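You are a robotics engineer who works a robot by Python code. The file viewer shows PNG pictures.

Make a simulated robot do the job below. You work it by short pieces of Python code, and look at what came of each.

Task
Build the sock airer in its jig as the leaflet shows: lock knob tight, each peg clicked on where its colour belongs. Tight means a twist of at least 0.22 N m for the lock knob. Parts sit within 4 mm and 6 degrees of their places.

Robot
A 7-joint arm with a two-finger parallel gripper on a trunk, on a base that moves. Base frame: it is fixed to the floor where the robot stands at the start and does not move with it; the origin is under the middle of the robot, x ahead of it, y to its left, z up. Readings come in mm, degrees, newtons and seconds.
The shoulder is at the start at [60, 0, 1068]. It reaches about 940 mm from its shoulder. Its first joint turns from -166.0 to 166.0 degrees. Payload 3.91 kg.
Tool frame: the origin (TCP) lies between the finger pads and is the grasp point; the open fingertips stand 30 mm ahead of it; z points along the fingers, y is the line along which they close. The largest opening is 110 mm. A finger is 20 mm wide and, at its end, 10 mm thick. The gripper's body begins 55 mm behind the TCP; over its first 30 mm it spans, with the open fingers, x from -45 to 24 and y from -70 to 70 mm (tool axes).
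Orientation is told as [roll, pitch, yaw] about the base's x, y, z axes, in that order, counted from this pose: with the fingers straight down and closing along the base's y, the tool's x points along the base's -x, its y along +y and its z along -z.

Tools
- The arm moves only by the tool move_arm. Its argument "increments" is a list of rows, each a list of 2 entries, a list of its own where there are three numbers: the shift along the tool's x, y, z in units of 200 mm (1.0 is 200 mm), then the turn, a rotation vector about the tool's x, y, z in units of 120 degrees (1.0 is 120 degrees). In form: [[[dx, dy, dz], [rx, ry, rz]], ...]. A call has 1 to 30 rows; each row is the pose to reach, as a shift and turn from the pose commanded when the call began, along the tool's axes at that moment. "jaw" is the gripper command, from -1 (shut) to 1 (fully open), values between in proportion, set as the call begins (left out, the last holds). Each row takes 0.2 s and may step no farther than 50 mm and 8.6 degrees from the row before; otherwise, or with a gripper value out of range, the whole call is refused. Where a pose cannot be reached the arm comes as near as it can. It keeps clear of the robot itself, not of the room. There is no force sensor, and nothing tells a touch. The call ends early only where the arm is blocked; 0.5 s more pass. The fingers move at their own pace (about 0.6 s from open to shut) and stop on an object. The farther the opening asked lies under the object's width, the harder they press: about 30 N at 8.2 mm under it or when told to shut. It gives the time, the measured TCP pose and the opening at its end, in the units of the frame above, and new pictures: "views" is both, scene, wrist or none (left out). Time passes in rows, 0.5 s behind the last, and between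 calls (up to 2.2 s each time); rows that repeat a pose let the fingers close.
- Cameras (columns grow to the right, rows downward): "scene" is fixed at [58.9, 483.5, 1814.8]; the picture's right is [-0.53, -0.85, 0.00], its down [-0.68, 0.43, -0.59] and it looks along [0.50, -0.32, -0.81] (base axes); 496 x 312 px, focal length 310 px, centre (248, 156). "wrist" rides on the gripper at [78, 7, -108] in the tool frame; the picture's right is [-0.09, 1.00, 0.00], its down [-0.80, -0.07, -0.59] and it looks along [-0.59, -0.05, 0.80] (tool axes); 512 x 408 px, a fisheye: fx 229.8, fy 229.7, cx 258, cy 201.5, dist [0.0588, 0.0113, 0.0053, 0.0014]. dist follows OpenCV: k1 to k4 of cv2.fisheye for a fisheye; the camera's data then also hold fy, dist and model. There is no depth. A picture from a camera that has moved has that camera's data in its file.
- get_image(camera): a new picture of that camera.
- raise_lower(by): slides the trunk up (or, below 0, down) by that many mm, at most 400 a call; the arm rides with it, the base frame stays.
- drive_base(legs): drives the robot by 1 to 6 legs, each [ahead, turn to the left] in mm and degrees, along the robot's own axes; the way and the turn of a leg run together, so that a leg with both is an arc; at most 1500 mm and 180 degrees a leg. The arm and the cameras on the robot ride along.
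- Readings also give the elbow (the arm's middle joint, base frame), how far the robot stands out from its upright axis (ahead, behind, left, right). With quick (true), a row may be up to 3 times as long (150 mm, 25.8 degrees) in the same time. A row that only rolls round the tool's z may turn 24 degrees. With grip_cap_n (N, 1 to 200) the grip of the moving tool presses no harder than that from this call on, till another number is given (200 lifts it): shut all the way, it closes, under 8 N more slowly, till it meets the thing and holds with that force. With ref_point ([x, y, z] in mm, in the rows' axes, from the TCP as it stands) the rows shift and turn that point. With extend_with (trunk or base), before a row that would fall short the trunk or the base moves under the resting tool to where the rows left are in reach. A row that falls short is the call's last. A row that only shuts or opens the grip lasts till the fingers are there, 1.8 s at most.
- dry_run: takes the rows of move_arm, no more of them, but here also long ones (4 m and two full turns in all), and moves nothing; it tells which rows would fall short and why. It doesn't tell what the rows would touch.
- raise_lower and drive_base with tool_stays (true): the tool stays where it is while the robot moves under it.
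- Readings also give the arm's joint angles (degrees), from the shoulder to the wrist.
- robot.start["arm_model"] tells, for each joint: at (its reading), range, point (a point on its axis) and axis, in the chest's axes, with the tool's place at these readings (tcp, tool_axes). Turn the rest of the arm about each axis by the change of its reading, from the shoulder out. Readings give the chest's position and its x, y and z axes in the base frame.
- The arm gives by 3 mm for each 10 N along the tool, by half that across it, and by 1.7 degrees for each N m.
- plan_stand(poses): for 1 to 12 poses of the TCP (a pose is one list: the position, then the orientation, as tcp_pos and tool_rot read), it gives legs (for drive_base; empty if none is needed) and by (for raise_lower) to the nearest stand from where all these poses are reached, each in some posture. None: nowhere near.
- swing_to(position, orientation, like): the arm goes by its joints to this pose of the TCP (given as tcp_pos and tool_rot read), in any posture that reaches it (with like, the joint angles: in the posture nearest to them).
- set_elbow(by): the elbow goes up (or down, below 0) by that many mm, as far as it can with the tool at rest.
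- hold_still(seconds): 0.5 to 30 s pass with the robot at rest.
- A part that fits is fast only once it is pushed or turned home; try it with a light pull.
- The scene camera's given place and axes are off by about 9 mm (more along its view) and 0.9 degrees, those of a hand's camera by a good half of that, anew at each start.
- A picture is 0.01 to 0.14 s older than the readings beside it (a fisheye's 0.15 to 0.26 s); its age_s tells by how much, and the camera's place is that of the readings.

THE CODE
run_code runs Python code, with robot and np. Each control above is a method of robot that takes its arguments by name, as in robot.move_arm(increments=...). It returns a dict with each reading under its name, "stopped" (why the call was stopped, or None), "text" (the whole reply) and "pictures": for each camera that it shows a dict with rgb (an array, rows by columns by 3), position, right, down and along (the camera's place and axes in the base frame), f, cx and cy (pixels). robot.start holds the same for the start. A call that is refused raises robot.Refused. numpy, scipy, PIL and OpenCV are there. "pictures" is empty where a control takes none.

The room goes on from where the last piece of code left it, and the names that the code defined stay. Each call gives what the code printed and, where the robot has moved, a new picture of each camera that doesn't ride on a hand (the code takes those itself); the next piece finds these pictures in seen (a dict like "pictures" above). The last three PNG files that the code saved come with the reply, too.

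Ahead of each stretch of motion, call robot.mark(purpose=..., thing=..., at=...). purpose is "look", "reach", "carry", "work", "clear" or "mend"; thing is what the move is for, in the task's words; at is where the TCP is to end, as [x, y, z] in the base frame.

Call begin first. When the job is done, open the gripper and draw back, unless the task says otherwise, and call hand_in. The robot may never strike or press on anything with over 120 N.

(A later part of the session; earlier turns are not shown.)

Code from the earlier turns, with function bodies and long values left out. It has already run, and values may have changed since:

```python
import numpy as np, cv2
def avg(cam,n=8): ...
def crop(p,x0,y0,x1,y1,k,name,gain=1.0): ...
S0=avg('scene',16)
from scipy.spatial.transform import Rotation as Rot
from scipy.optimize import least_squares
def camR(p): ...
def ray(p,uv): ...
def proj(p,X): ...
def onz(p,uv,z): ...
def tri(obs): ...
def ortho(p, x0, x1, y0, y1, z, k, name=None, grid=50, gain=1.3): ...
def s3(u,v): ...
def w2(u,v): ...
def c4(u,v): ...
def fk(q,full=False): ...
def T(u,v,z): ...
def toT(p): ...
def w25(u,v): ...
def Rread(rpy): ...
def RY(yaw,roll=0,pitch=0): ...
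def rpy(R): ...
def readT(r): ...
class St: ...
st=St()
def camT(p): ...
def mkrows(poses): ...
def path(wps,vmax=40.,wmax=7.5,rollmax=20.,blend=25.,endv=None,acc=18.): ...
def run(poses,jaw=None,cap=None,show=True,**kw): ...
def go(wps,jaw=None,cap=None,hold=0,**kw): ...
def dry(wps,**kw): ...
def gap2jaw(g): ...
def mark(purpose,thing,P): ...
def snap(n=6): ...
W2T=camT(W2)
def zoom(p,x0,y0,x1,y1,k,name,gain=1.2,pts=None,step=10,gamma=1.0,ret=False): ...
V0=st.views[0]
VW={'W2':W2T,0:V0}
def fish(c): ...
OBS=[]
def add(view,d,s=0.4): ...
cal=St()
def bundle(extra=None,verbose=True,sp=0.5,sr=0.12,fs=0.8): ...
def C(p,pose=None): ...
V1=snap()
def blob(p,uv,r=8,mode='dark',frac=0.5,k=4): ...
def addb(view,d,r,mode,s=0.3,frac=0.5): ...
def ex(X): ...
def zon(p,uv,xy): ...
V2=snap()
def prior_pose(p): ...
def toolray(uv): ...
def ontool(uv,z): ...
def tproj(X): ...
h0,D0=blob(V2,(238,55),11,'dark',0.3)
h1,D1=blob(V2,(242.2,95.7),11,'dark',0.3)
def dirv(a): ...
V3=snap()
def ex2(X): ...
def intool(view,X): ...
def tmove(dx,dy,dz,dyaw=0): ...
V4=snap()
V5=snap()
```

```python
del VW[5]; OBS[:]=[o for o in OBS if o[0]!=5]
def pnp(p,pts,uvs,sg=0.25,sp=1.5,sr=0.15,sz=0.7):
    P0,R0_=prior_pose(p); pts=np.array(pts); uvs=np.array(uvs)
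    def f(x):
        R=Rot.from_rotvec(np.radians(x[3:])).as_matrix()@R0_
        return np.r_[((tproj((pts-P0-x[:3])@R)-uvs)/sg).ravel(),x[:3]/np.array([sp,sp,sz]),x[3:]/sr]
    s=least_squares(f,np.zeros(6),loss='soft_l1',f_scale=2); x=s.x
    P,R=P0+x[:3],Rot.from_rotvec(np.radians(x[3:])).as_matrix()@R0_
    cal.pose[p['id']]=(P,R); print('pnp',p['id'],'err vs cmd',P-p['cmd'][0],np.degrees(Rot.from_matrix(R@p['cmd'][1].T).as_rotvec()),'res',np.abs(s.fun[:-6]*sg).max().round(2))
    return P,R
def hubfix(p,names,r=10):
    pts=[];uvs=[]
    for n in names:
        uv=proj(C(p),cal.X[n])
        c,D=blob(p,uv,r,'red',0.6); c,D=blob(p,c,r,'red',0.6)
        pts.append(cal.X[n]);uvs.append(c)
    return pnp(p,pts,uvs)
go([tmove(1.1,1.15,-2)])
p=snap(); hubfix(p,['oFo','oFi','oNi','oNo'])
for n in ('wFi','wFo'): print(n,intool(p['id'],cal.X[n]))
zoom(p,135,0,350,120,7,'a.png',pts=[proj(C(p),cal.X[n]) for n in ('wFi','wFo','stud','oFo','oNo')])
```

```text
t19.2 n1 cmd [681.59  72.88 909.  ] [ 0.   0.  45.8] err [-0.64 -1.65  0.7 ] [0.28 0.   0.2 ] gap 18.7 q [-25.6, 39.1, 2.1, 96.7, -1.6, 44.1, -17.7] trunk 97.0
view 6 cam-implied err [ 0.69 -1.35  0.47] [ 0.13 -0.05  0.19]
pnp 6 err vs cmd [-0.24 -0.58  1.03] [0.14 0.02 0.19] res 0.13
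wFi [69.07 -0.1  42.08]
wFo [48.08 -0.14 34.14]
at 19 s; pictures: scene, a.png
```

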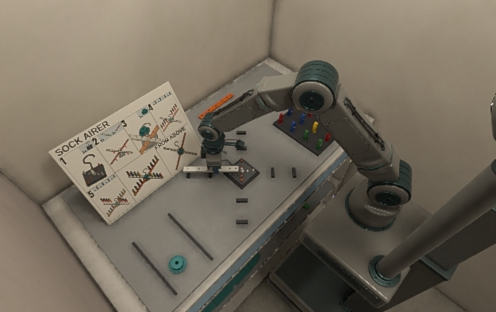

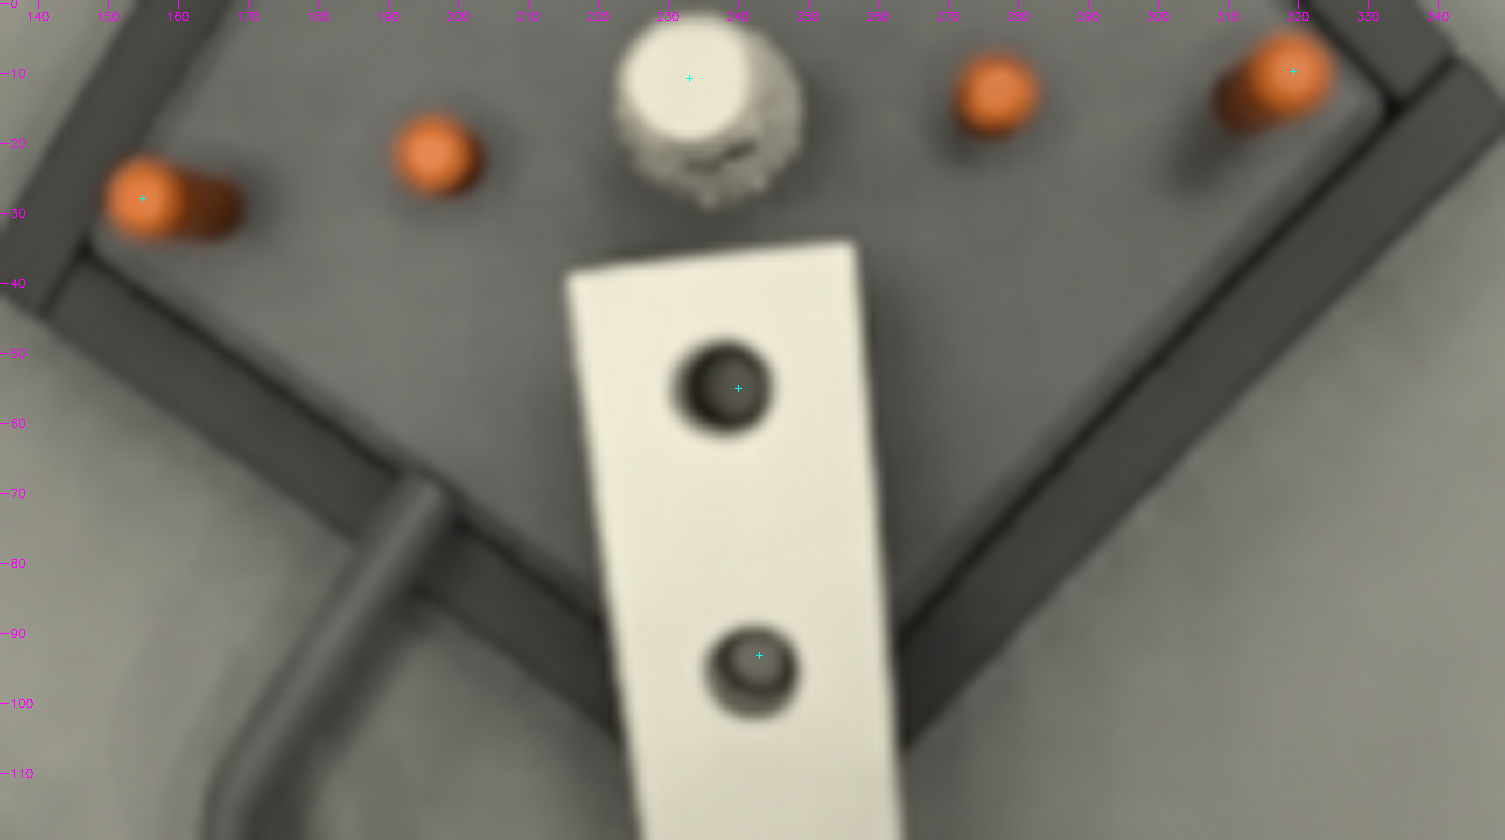

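```python
go([tmove(-0.3,-0.05,-6)],vmax=4,acc=4)
p=snap(); hubfix(p,['oFo','oFi','oNi','oNo'])
for n in ('wFi','wFo'): print(n,intool(p['id'],cal.X[n]))
print(blob(p,(238,55),11,'dark',0.3))
zoom(p,135,0,350,120,7,'a.png',pts=[proj(C(p),cal.X[n]) for n in ('wFi','wFo','stud','oFo','oNo')]+[(215.7,38.6),(256.6,34.1)])
```

```text
t19.9 n2 cmd [681.83  73.06 903.  ] [ 0.   0.  45.8] err [-1.88 -0.45  0.5 ] [0.28 0.   0.2 ] gap 18.7 q [-25.7, 39.7, 2.1, 96.7, -1.6, 43.5, -17.6] trunk 97.0
view 7 cam-implied err [-1.46 -1.39  0.32] [ 0.19 -0.04  0.14]
pnp 7 err vs cmd [ 0.04 -0.02  1.48] [0.15 0.02 0.18] res 0.45
wFi [69.96 -0.25 36.53]
wFo [48.97 -0.29 28.59]
(array([237.79,  55.04]), np.float64(14.641779548428634))
at 20 s; pictures: scene, a.png
```

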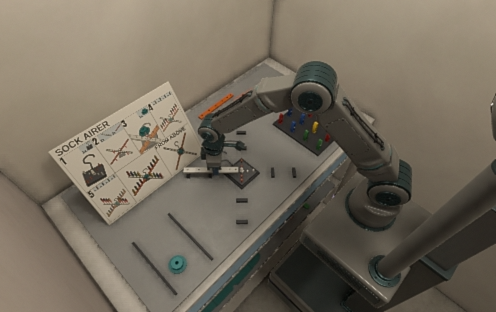

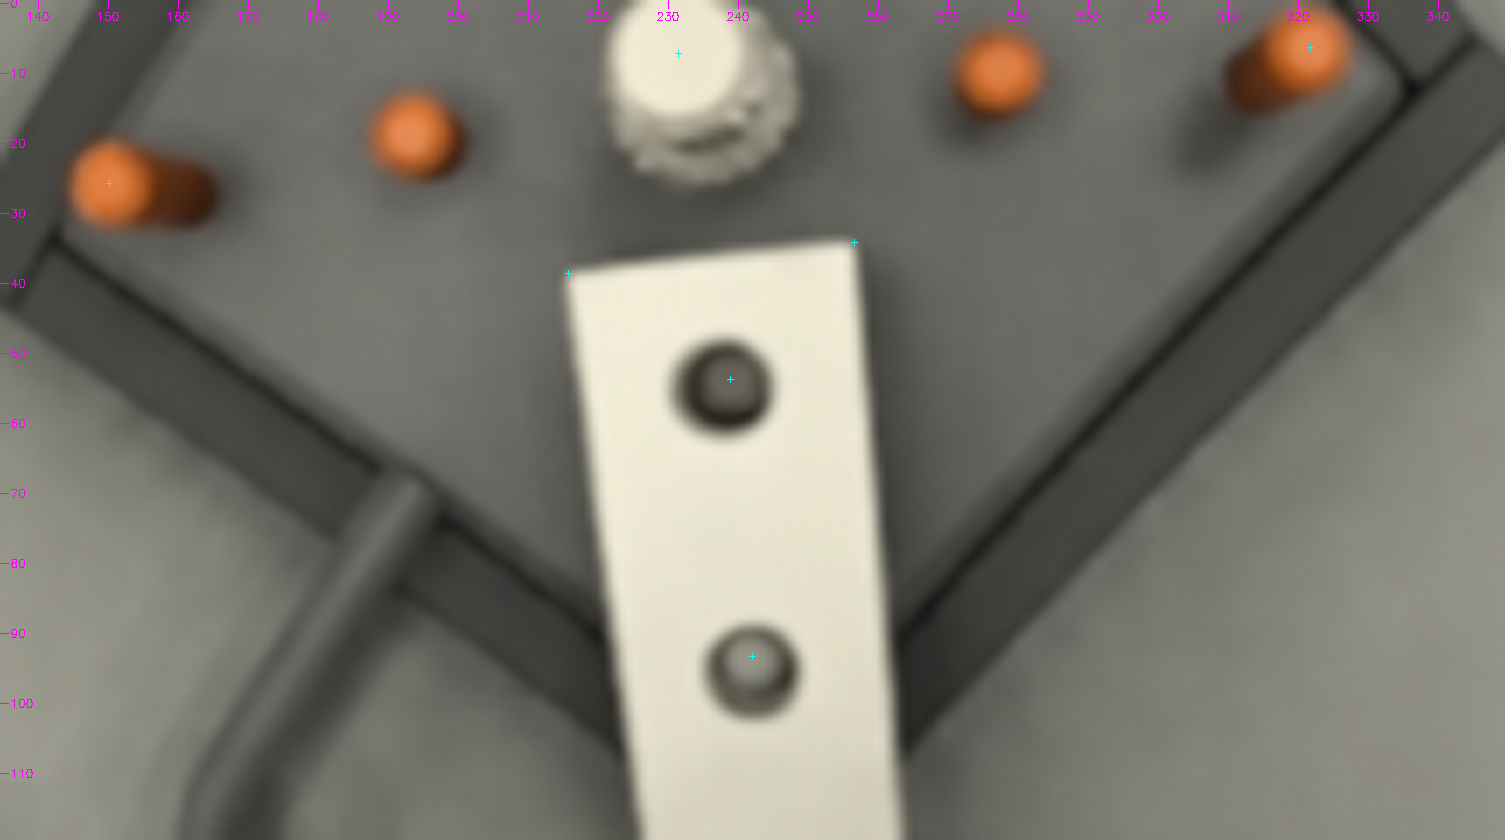

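```python
mark('work','white arm',st.P+[0,0,-12])
go([tmove(0.4,-0.15,-12.2)],vmax=5,acc=5)
p=snap(); hubfix(p,['oFo','oFi','oNi'])
for n in ('wFi','wFo'): print(n,intool(p['id'],cal.X[n]))
zoom(p,135,0,350,120,7,'a.png',pts=[proj(C(p),cal.X[n]) for n in ('wFi','wFo','stud','oFo','oNo')]+[(215.7,38.6),(256.6,34.1)])
crop(p,0,0,512,408,2.5,'b.png',1.2)
```

```text
t20.7 n3 cmd [681.66  72.67 890.8 ] [ 0.   0.  45.8] err [-1.11  0.31  2.4 ] [0.28 0.   0.2 ] gap 18.7 q [-25.6, 40.7, 2.0, 96.9, -1.8, 42.3, -17.6] trunk 97.0
view 8 cam-implied err [-0.7  -1.34  4.73] [ 0.05 -0.09  0.23]
pnp 8 err vs cmd [-0.27 -0.66  4.07] [0.05 0.01 0.13] res 0.19
wFi [68.84  0.12 27.  ]
wFo [47.86  0.09 19.03]
at 21 s; pictures: scene, a.png, b.png
```

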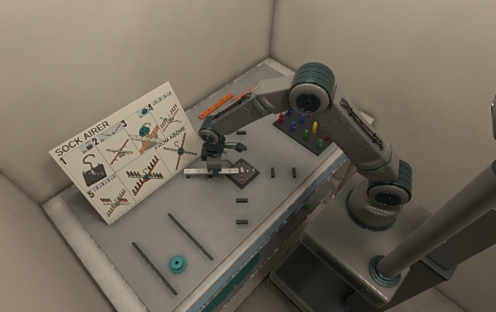

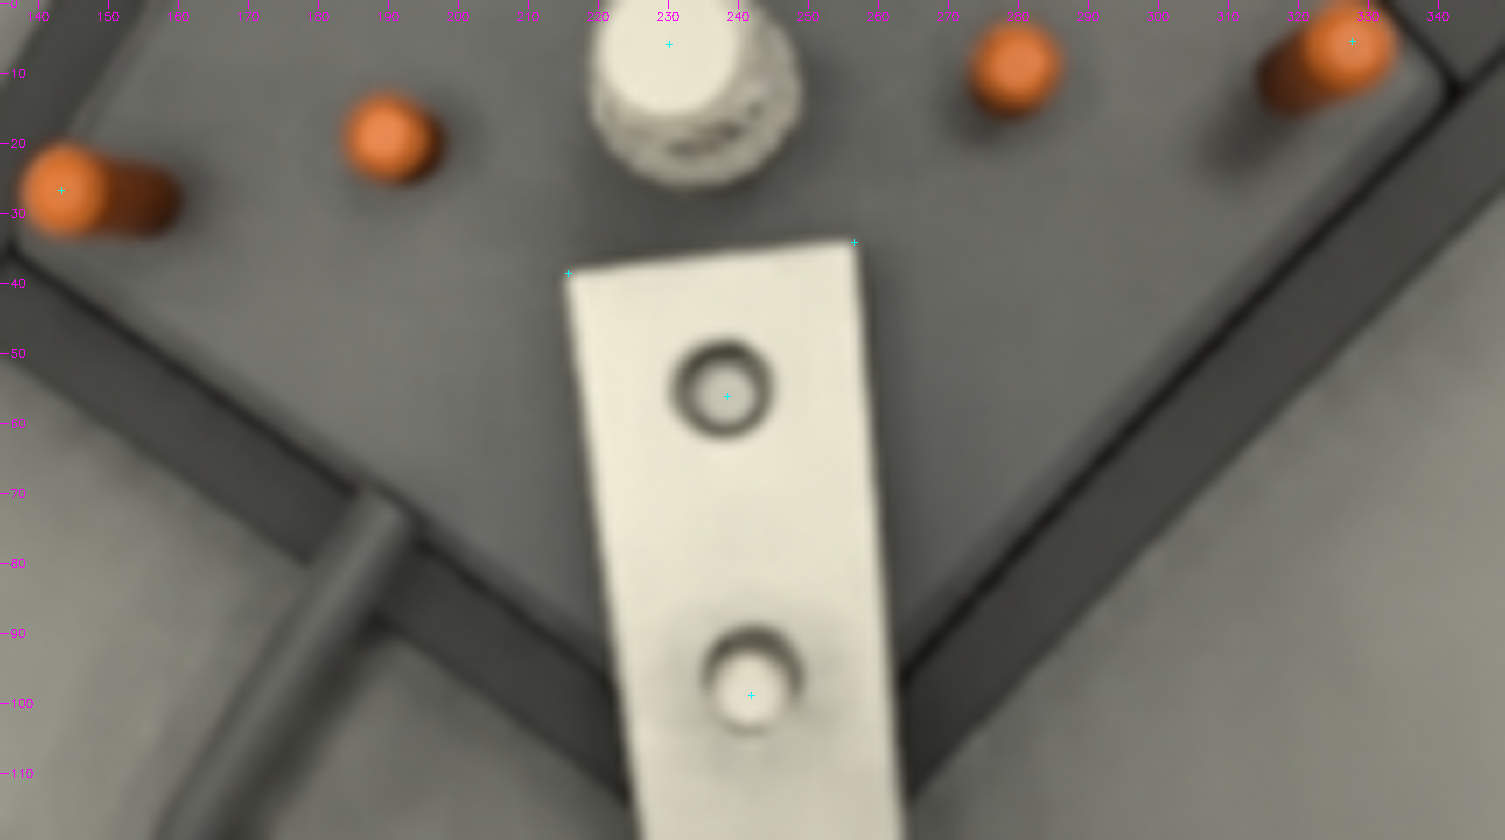

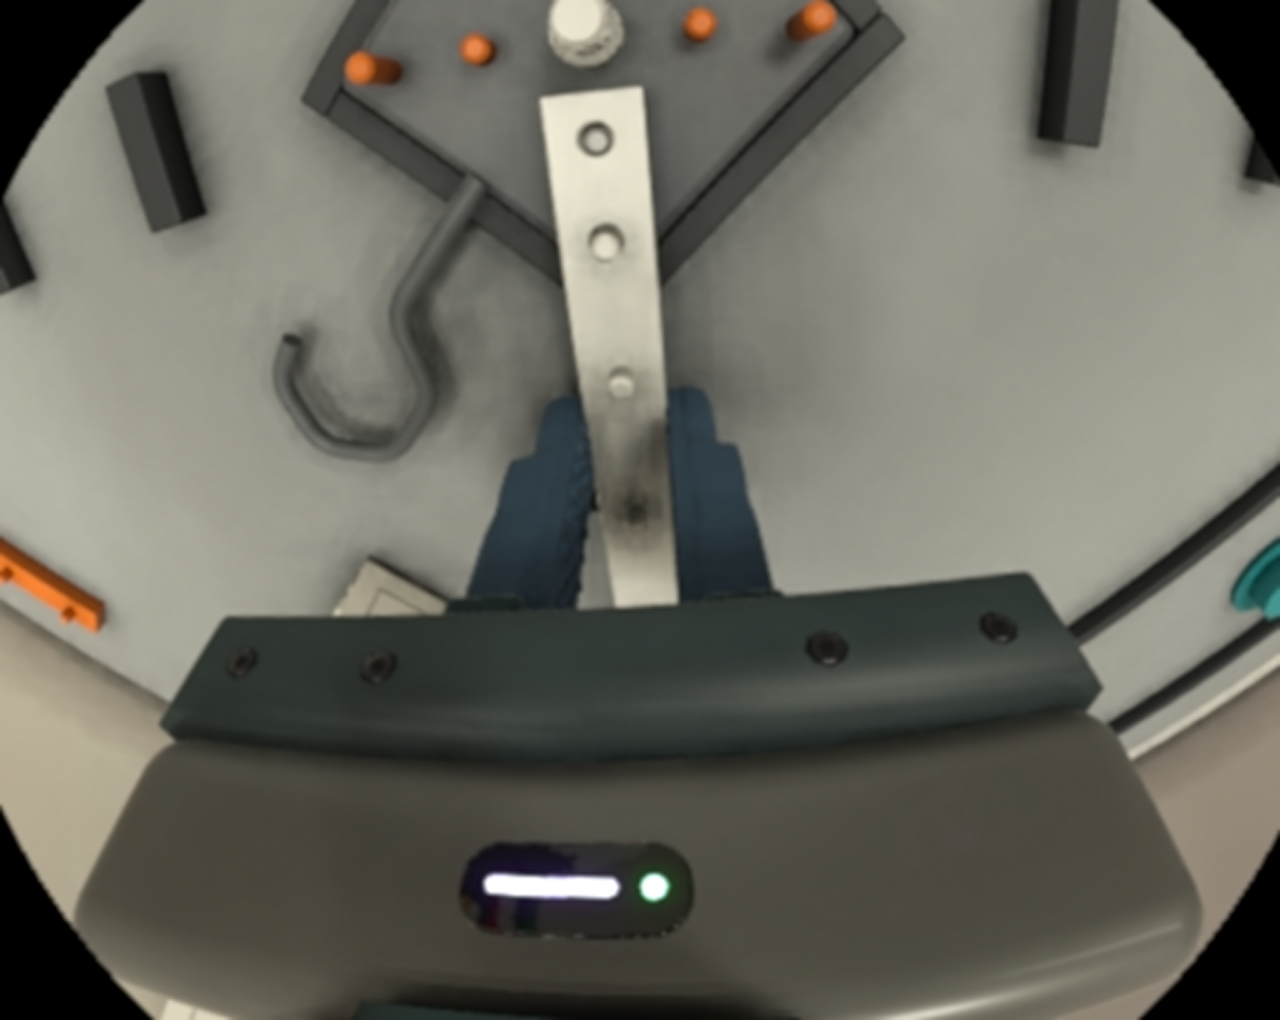

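```python
ST=camT(S0)
def sb(u,v): return (175+(u-4)/9,110+(v-4)/9)
def sc_(u,v): return (190+(u-3.5)/8,65+(v-3.5)/8)
X=cal.X
tb=onz(C(V1),(166.3,184),848.7); tt=zon(C(V1),(162.7,190),tb[:2]); print('tray far-left corner',tb,tt)
W2c=C(W2T)
tn1=onz(W2c,(353.5,141.2),848.7); tn2=onz(W2c,(213.3,151.8),848.7); print(tn1,tn2)
lc=tri([(C(V0),w25(1062,508)),(C(V1),w25(1122,557)),(C(V2),w25(1167,607))])[0]
SP=[(X['wFo'],sb(495,540)),(X['wFi'],sb(546,547)),(X['wNi'],sb(653,547)),(X['wNo'],sb(705,538)),(X['oFo'],sb(598,452)),(X['oNo'],sb(600,632)),
(X['b1h0'],sc_(690,653)),(X['b1h1'],sc_(659,628)),(X['farw0'],sc_(1020,250)),(tb,sc_(662,473)),(tn1,sc_(1024,730)),(tn2,sc_(1285,475)),(lc,sb(268,380)),
(onz(C(V0),(276.5,221),857.3),sc_(451,459)),(onz(C(V3),w25(107,580),857.3),sc_(97,403)),(onz(C(V3),w25(48,543),857.3),sc_(152,361))]
def scam(x):
    q=dict(ST); q['position']=ST['position']+x[:3]; M=Rot.from_rotvec(np.radians(x[3:6])).as_matrix()@camR(ST); q['right'],q['down'],q['along']=M.T; return q
s=least_squares(lambda x:np.r_[np.ravel([proj(scam(x),a)-np.array(b) for a,b in SP])/0.4,x[:3]/10,x[3:]/1.0],np.zeros(6),loss='soft_l1'); print(s.x,(s.fun[:-6]*0.4).round(1))
SC=scam(s.x)
for n,uv in dict(o1h0=(325,239),o1h1=(298,259),o1h5=(97,403),o2h0=(597,140),o2h1=(572,156),o2h5=(375,272),fwh0=(1020,250),fwh5=(782,108)).items(): print(n,onz(SC,sc_(*uv),857.3))
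print('knob',onz(SC,s3(531,789),875),onz(SC,s3(532,794),855))
print('table corners',[onz(SC,s3(*uv),845) for uv in [(805,173),(1124,358),(124,615)]])
print('wall floor',[onz(SC,s3(*uv),0) for uv in [(992,620),(1103,705)]],[onz(W2c,w25(*uv),0) for uv in [(518,5),(541,190)]])
print('table corner wrist',onz(W2c,w25(360,325),845),onz(W2c,w25(465,610),845), onz(C(V0),w25(0,365),845),onz(C(V0),w25(195,650),845))
zoom(SC,255,45,330,110,14,'a.png',1.5,gamma=0.8)
```

```text
tray far-left corner [ 700.87 -259.23  848.7 ] [ 700.76 -259.33  858.31]
[ 466.79 -258.02  848.7 ] [ 469.73 -490.67  848.7 ]
[-12.47  -7.58  -2.61  -0.6    0.05   0.53] [-0.2 -0.1 -0.   0.3  0.2  0.1  0.2 -0.1  0.1  0.   0.1 -0.4  0.1 -0.1  0.2 -0.   0.5 -0.3  0.1  0.5 -0.5  0.1 -0.2  0.2  0.6  0.  -0.5 -0.3 -0.3 -0.1 -0.2
  0.1]
o1h0 [ 951.44 -253.68  857.3 ]
o1h1 [ 950.25 -231.76  857.3 ]
o1h5 [944.64 -80.19 857.3 ]
o2h0 [ 900.51 -424.17  857.3 ]
o2h1 [ 901.22 -403.55  857.3 ]
o2h5 [ 912.31 -254.85  857.3 ]
fwh0 [ 668.65 -523.75  857.3 ]
fwh5 [ 842.63 -522.72  857.3 ]
knob [515.72 380.26 875.  ] [518.56 381.22 855.  ]
table corners [array([1026.04, -589.68,  845.  ]), array([ 413.27, -593.43,  845.  ]), array([1019.78,  584.7 ,  845.  ])]
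wall floor [array([ 427.41, -610.2 ,   -0.  ]), array([ 151.45, -610.89,    0.  ])] [array([  67.72, -611.64,    0.  ]), array([ 424.61, -616.34,    0.  ])]
table corner wrist [ 416.08 -602.34  845.  ] [ 686.38 -600.94  845.  ] [ 596.38 -590.46  845.  ] [ 858.89 -597.78  845.  ]
at 21 s; pictures: a.png
```

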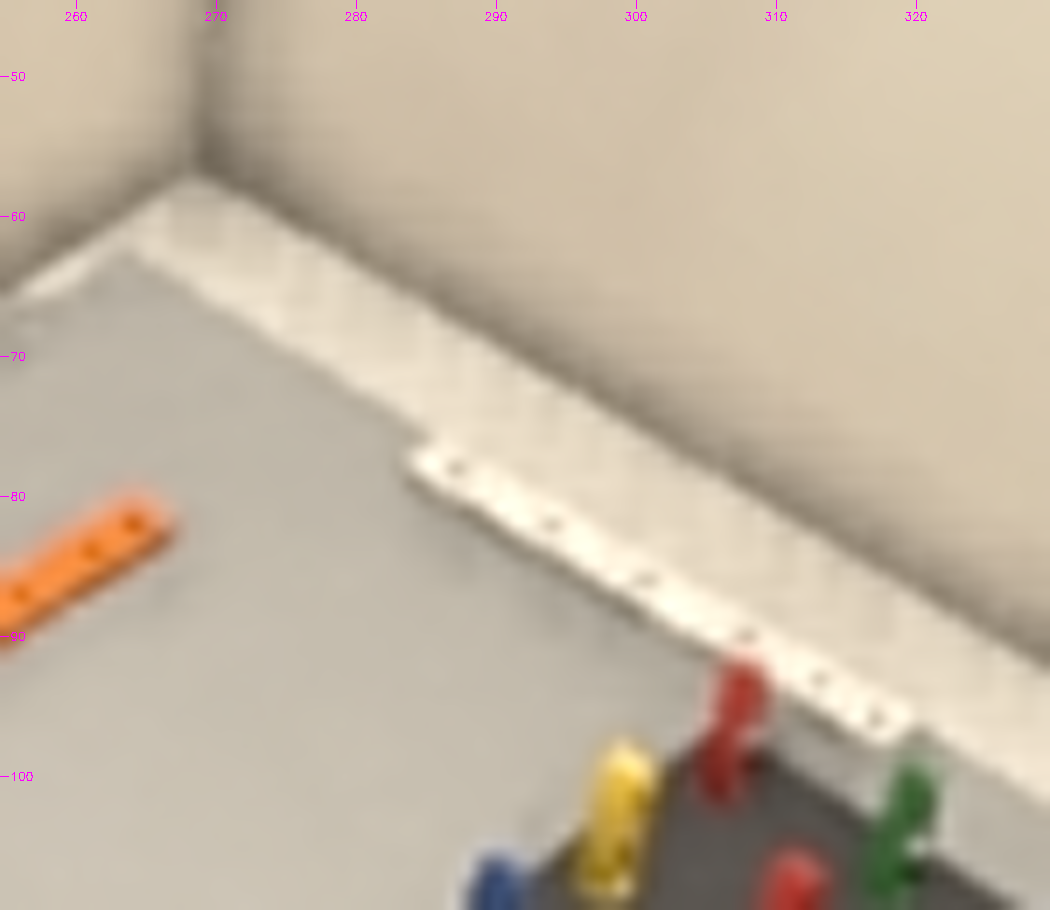

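```python
for uv in [(75,915),(1200,910),(163,722),(1100,690),(222,619),(1032,574)]:
    o,d=toolray(w25(*uv)); print(uv,o+d*(24-o[0])/d[0])
mark('clear','white arm',st.P+[0,0,45])
run([(st.P+[0,0,2.5],st.R)],jaw=gap2jaw(50))
hov=np.array([897,-353.8,930])
wp=[(st.P+[0,0,45],st.R),([740,-110,965],RY(60)),([880,-330,950],RY(86)),(hov,RY(86))]
dry(wp)
mark('reach','orange arm',[897,-353.8,881])
go(wp)
p=snap(); crop(p,0,0,512,408,2.5,'a.png',1.2)
```

```text
(75, 915) [ 24.   -49.76 -95.5 ]
(1200, 910) [ 24.    50.77 -95.59]
(163, 722) [ 24.   -51.73 -72.1 ]
(1100, 690) [ 24.    52.52 -72.74]
(222, 619) [ 24.   -52.36 -55.14]
(1032, 574) [ 24.    53.17 -55.28]
t21.5 n1 cmd [681.66  72.67 893.3 ] [ 0.   0.  45.8] err [-1.73 -2.22  0.5 ] [ 0.21 -0.07  0.1 ] gap 49.8 q [-25.7, 40.5, 2.0, 97.2, -1.8, 42.1, -17.5] trunk 97.0
15
every row is in reach
t24.9 n15 cmd [ 897.  -353.8  930. ] [ 0.  0. 86.] err [-0.55 -0.15 -0.6 ] [ 0.09 -0.11 -0.  ] gap 49.8 q [17.1, 69.2, 10.2, 32.7, -9.6, 78.4, -97.8] trunk 97.0
view 9 cam-implied err [-0.43 -0.65 -0.15] [ 0.08 -0.21  0.15]
at 25 s; pictures: scene, a.png
```

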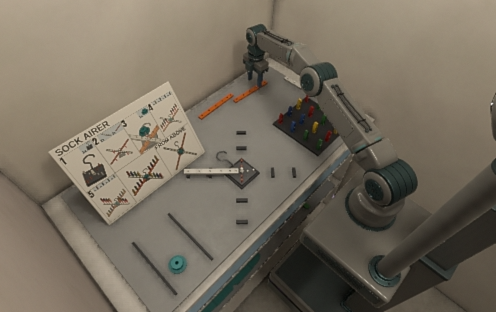

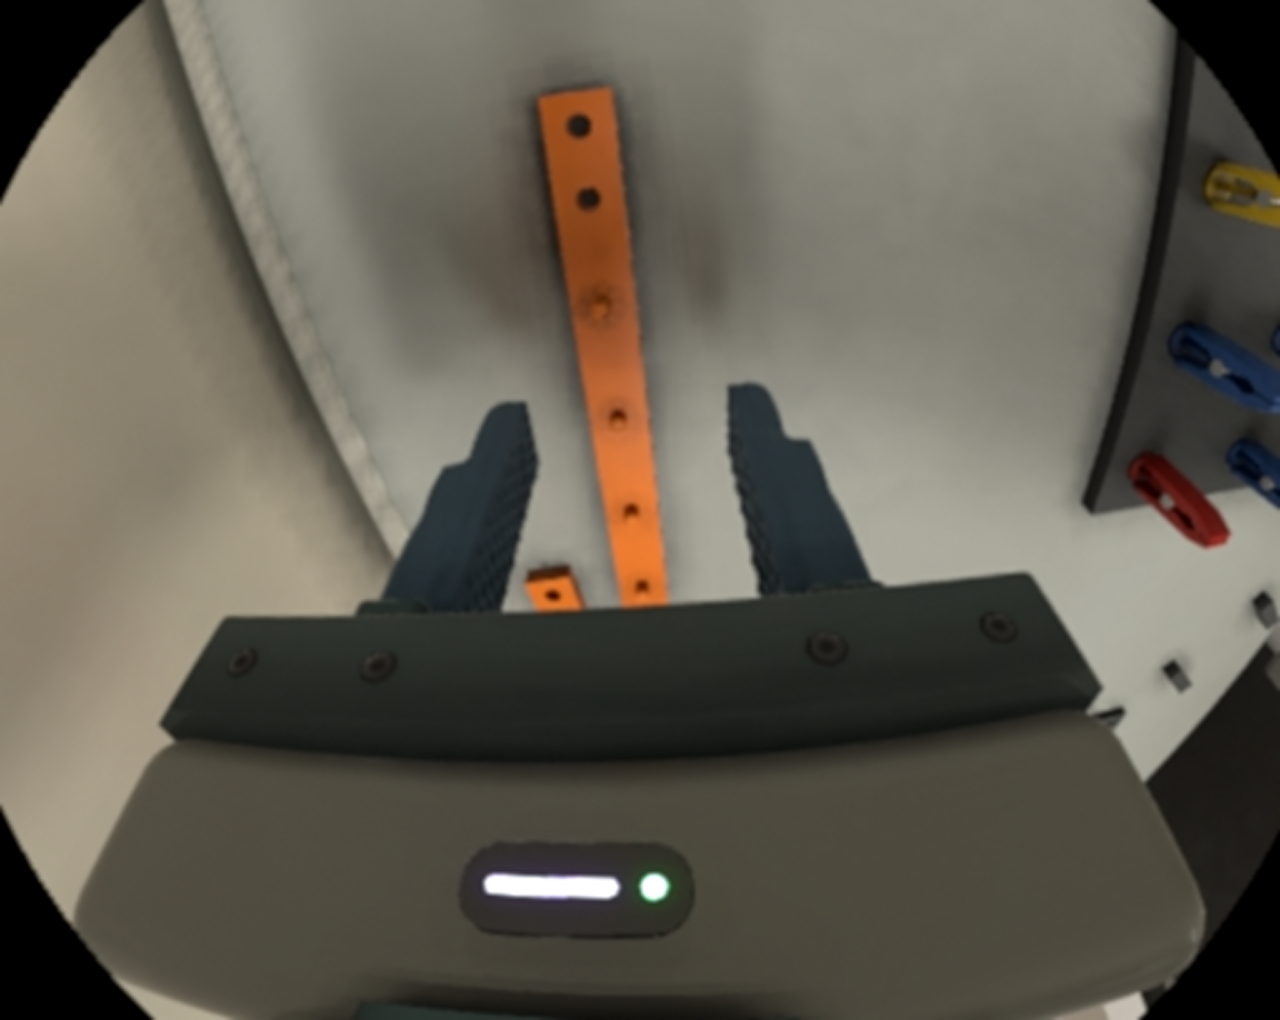

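```python
ZB=857.3
def barfix(p,uv0,uv1,uvfar,z=ZB,r=8):
    c=C(p); a,Da=blob(p,uv0,r,'darkR'); b,Db=blob(p,uv1,r,'darkR')
    A,B,F=onz(c,a,z),onz(c,b,z),onz(c,uvfar,z)
    yaw=np.degrees(np.arctan2(*(F-A)[[1,0]])); print('holes',A,B,F,'spacing',np.linalg.norm(A-B),np.linalg.norm(A-F),'yaw',yaw)
    return A,yaw
p=st.views[-1]
A,yaw=barfix(p,w25(579,125),w25(588,199),w25(642,588))
print('orange 1 hole0',onz(C(p),blob(p,w25(553,595),5,'darkR')[0],ZB))
g=np.r_[A[:2]+dirv(yaw)*66,881.5]; g[0]-=2
print(g); dry([(g,RY(yaw))])
go([(g+[0,0,12],RY(yaw)),(g,RY(yaw))],jaw=gap2jaw(42),endv=6,blend=8)
run([(st.P,st.R)],jaw=-1)
p=snap(); crop(p,0,0,512,408,2.5,'a.png',1.2)
```

```text
holes [ 899.63 -426.98  857.3 ] [ 900.78 -406.33  857.3 ] [ 909.39 -253.19  857.3 ] spacing 20.680792785467478 174.05928286212955 yaw 86.78592785400865
orange 1 hole0 [ 948.2  -254.47  857.3 ]
[ 901.33 -361.08  881.5 ]
3
every row is in reach
t26.0 n4 cmd [ 901.33 -361.08  881.5 ] [ 0.    0.   86.79] err [-1.97  0.96  1.2 ] [-0.01 -0.2  -0.09] gap 41.8 q [17.4, 74.1, 10.1, 30.5, -9.9, 75.7, -98.9] trunk 97.0
t26.7 n1 cmd [ 901.33 -361.08  881.5 ] [ 0.    0.   86.79] err [-2.89 -0.26  0.5 ] [-0.01 -0.1  -0.09] gap 18.7 q [17.4, 74.0, 10.0, 30.7, -9.9, 75.7, -98.8] trunk 97.0
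view 10 cam-implied err [-1.26 -0.61 -0.11] [-0.11 -0.2  -0.15]
at 27 s; pictures: scene, a.png
```

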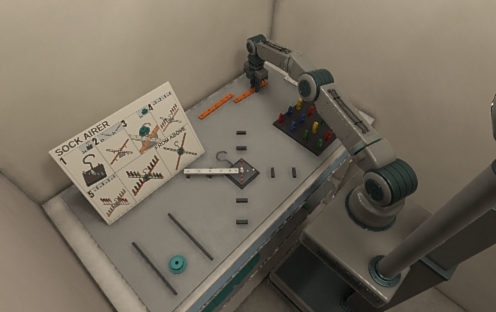

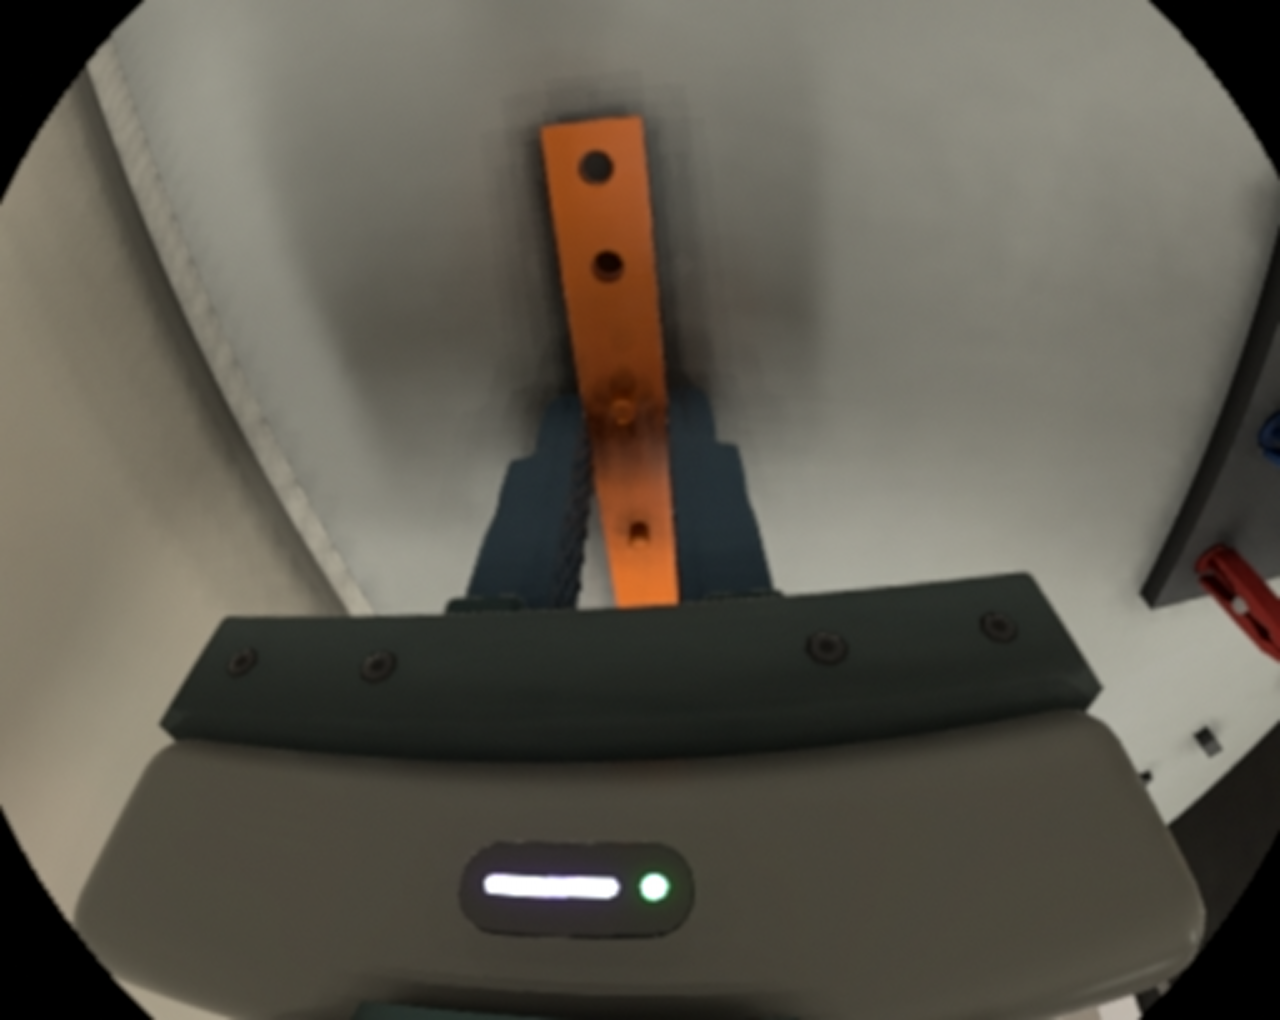

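```python
def corner_free(p,uv0,uv1,zt=25.3):
    a,Da=blob(p,uv0,11,'darkR',0.3); b,Db=blob(p,uv1,11,'darkR',0.3)
    return a,b
def inhand(p,uv0,uv1):
    a,b=corner_free(p,uv0,uv1); a,b=corner_free(p,a,b)
    zs=np.linspace(18,32,141); d=[np.linalg.norm(ontool(a,z)-ontool(b,z)) for z in zs]; z=np.interp(21.05,d,zs)
    A,B=ontool(a,z),ontool(b,z); print('in hand',a,b,A,B); return A,B
p=st.views[-1]
HA,HB=inhand(p,w25(596,167),w25(608,266))
zoom(p,205,35,275,125,10,'b.png',pts=[tproj(HA),tproj(HB)])
hub=cal.X['stud'][:2]; A0=np.degrees(np.arctan2(*(cal.X['wFo']-cal.X['wNo'])[[1,0]])); RI=np.linalg.norm((cal.X['wFi']-cal.X['wNi'])[:2])/2; print(hub,A0,RI)
ya=A0+90
tgt=np.r_[hub+dirv(ya)*(RI+HA[0]),911]+[0.3,0.3,0]
wp=[(st.P+[-3,0,50],st.R),([720,-134,945],RY(112)),(tgt+[8,-8,24],RY(ya)),(tgt,RY(ya))]
mark('carry','orange arm',np.r_[tgt[:2],893])
go(wp,endv=8,blend=18)
p=snap(); crop(p,0,0,512,408,2.5,'a.png',1.2)
zoom(p,135,0,350,130,7,'c.png',pts=[proj(C(p),cal.X[n]) for n in ('wFi','wFo','stud','wNi','wNo','oNi','oNo')])
```

```text
in hand [237.9   66.69] [242.68 106.29] [63.63 -0.57 24.91] [42.58 -0.42 24.91]
[617.86   6.76] 45.70303536981935 22.176601083042375
t30.8 n18 cmd [556.74  66.99 911.  ] [  0.    0.  135.7] err [-0.82 -1.71 -0.7 ] [ 0.28 -0.14 -0.1 ] gap 18.7 q [-14.8, 29.0, 23.1, 120.0, -19.6, 34.4, -84.0] trunk 97.0
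view 11 cam-implied err [-1.02 -0.25 -1.53] [ 0.14 -0.2  -0.1 ]
at 31 s; pictures: scene, b.png, a.png, c.png
```

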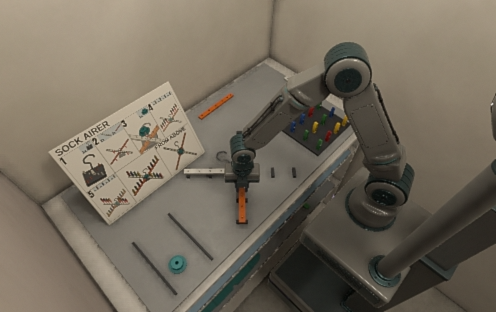

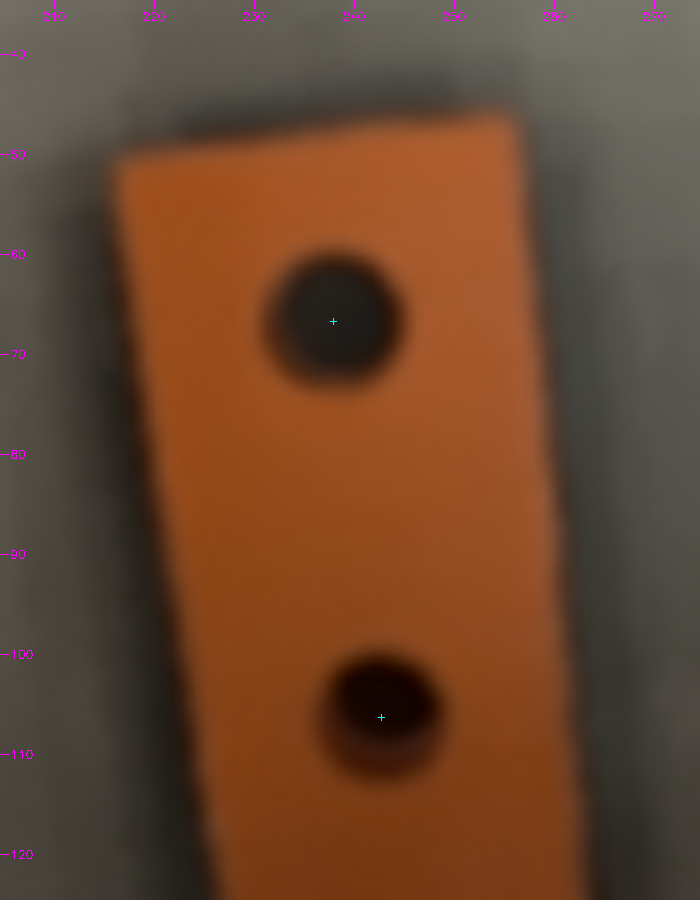

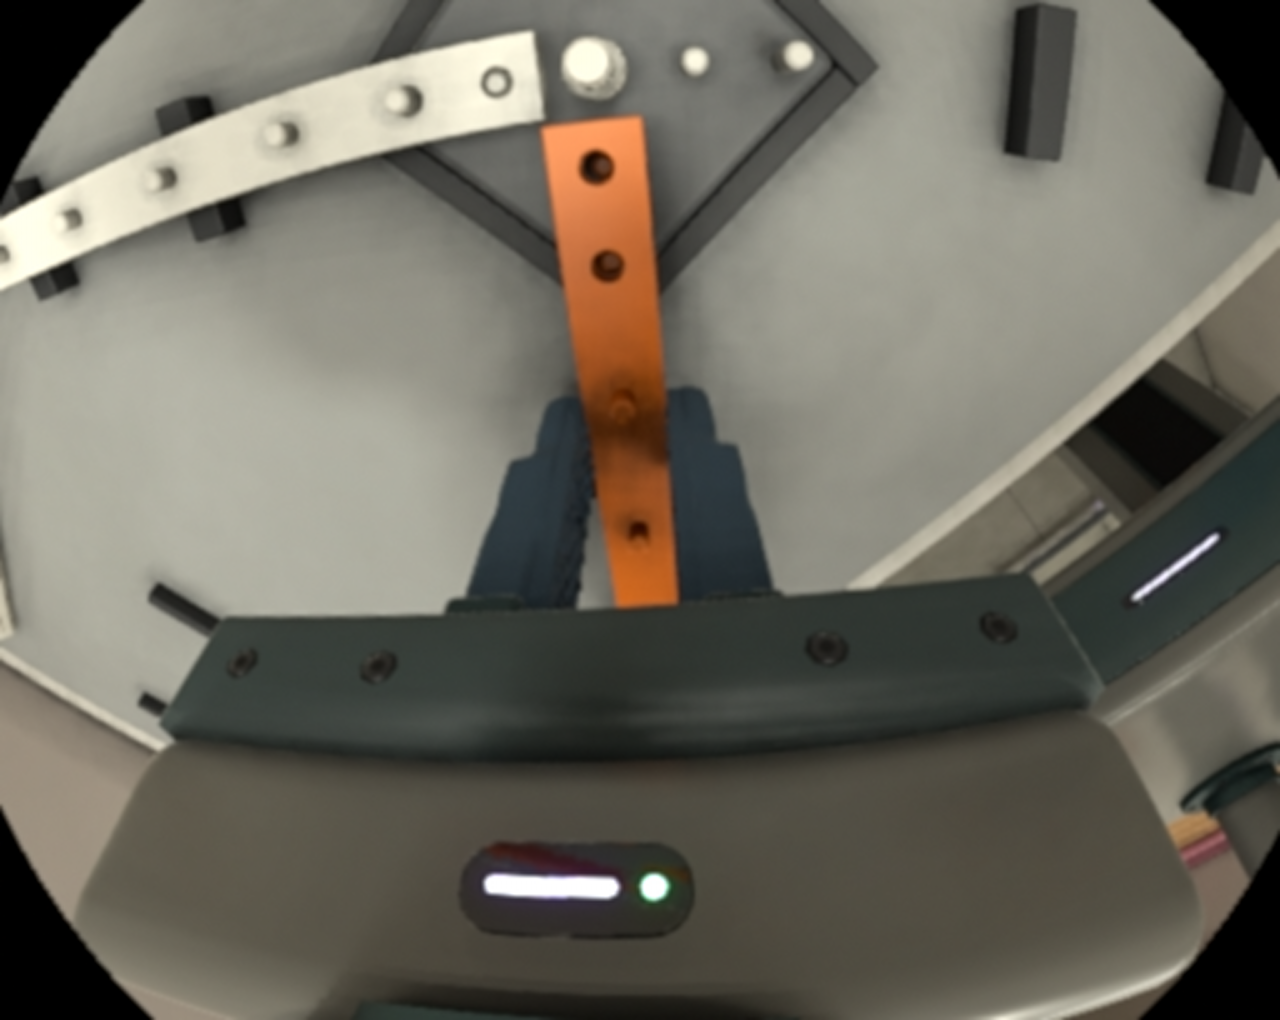

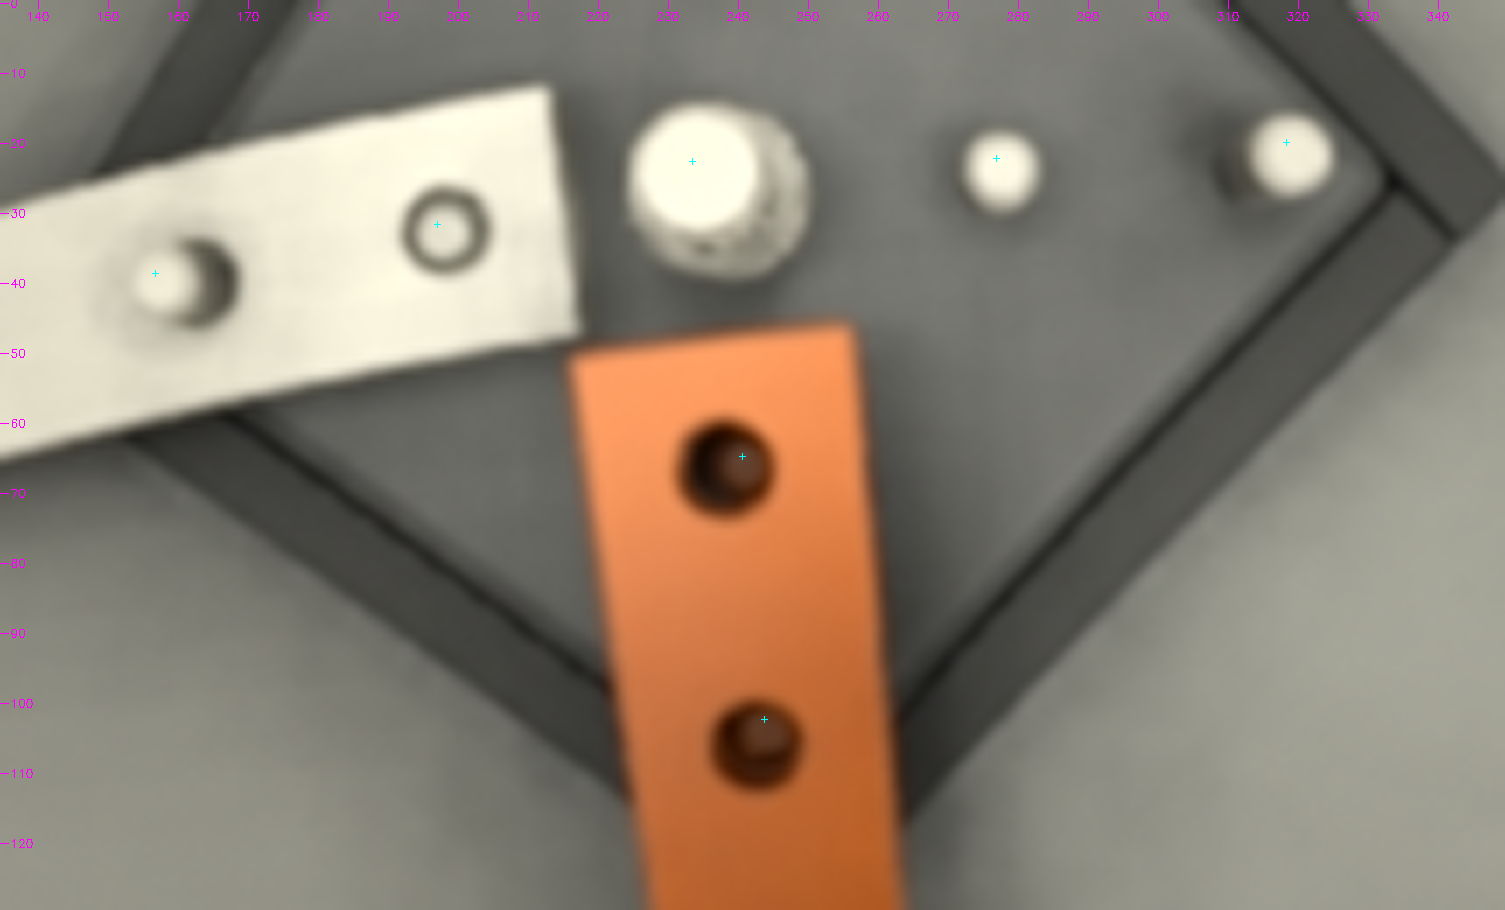

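```python
p=st.views[-1]; v=p['id']; VW[v]=p
addb(v,dict(wNi=(277.7,24),wNo=(319,21.7)),9,'bright',frac=0.55)
add(v,dict(stud=(234.3,23.8),wFi=(197.8,33.0),wFo=(157.7,40.0)),0.4)
bundle(ex2,False)
HA,HB=inhand(p,(237.9,66.7),(242.7,106.3))
for n in ('oNi','oNo'): print(n,intool(v,cal.X[n]))
print(cal.pose[v][0]-p['cmd'][0])
for n in ('stud','wFi','wFo','wNi','wNo'): print(n,cal.X[n])
```

```text
11 wNi [277.73  23.63] 9.1
11 wNo [319.18  21.58] 10.5
mount [-6.01  2.21  8.58 -0.16 -0.4  -0.31] sd [0.44 0.33 0.53 0.12 0.15 0.1 ] rms 0.13911875897024675 fing 0.6595667660988501
in hand [238.12  66.64] [242.59 106.15] [63.84 -0.47 24.97] [42.79 -0.47 24.97]
oNi [62.94  0.01 42.48]
oNo [41.95  0.03 34.52]
[-0.15 -0.79 -0.28]
stud [617.53   6.74 885.41]
wFi [633.05  22.67 868.25]
wFo [647.67  37.7  876.22]
wNi [602.12  -9.11 868.23]
wNo [587.35 -24.12 876.18]
at 31 s; pictures: none, as the robot has not moved
```

```python
mark('work','orange arm',st.P+[0,0,-16])
a=tmove(-0.85,0.5,-0.3)
run([a]+[(a[0]+[0,0,-d],a[1]) for d in (2.5,6,11,16.3)])
p=snap(); 
def whitefix(p):
    pts=[];uvs=[]
    for n in ('wNi','wNo'):
        uv=proj(C(p),cal.X[n]); c,D=blob(p,uv,10,'bright',0.55); c,D=blob(p,c,10,'bright',0.55); pts.append(cal.X[n]);uvs.append(c)
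    return pnp(p,pts,uvs)
whitefix(p)
inhand(p,(237.9,66.7),(242.7,106.3))
for n in ('oNi','oNo'): print(n,intool(p['id'],cal.X[n]))
zoom(p,135,0,350,130,7,'c.png',pts=[proj(C(p),cal.X[n]) for n in ('wFi','wFo','stud','wNi','wNo','oNi','oNo')]+[(215.7,50.3),(256.5,45.7)])
```

```text
t32.2 n5 cmd [555.78  67.22 894.4 ] [  0.    0.  135.7] err [-0.45 -0.15 -0.9 ] [ 0.   -0.14  0.1 ] gap 18.7 q [-16.0, 31.0, 22.0, 120.1, -21.0, 32.5, -82.8] trunk 97.0
view 12 cam-implied err [0.3  0.89 0.46] [ 0.12 -0.19  0.11]
pnp 12 err vs cmd [ 0.87 -1.06  0.66] [ 0.02 -0.15  0.13] res 0.2
in hand [238.17  66.66] [242.73 103.41] [63.39 -1.02 32.  ] [42.75 -0.79 32.  ]
oNi [62.82  0.13 26.93]
oNo [41.84  0.1  18.94]
at 32 s; pictures: scene, c.png
```

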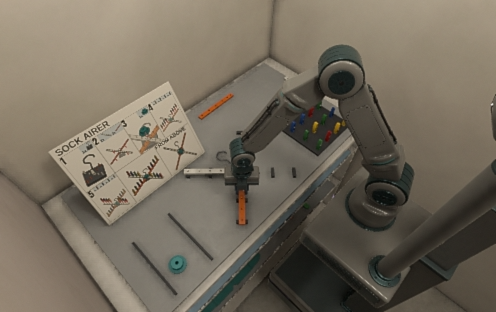

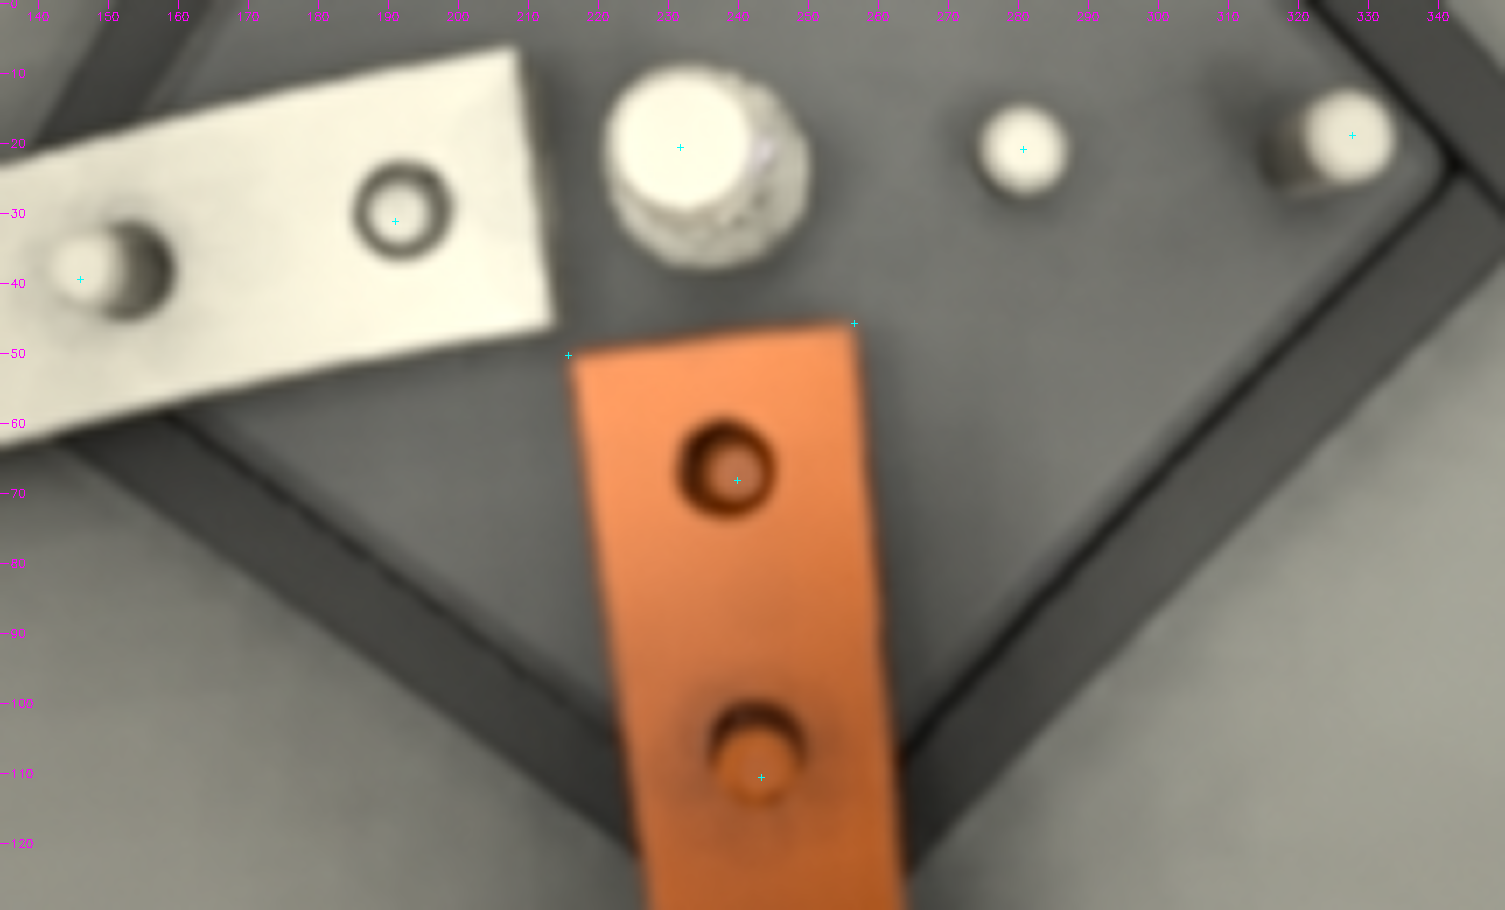

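```python
mark('clear','orange arm',st.P+[0,0,45])
run([(st.P+[0,0,1],st.R)],jaw=gap2jaw(42))
hov=np.array([923,-189.5,925])
wp=[(st.P+[0,0,50],st.R),([720,-100,965],RY(112)),([905,-185,945],RY(92.2)),(hov,RY(92.2))]
dry(wp)
mark('reach','orange arm',[926,-189.5,881])
go(wp,jaw=gap2jaw(74))
p=snap(); crop(p,0,0,512,408,2.5,'a.png',1.2)
```

```text
t32.8 n1 cmd [555.78  67.22 895.4 ] [  0.    0.  135.7] err [ 0.71 -0.02 -0.3 ] [ 0.   -0.14  0.1 ] gap 42.0 q [-15.9, 30.9, 22.0, 120.0, -21.0, 32.6, -82.9] trunk 97.0
15
every row is in reach
t36.3 n15 cmd [ 923.  -189.5  925. ] [ 0.   0.  92.2] err [-0.12  1.02  0.3 ] [0.1 0.  0.1] gap 73.8 q [3.9, 71.7, 11.9, 28.5, -11.4, 80.4, -90.5] trunk 97.0
view 13 cam-implied err [ 0.2   1.39 -0.47] [-0.05 -0.01  0.06]
at 36 s; pictures: scene, a.png
```

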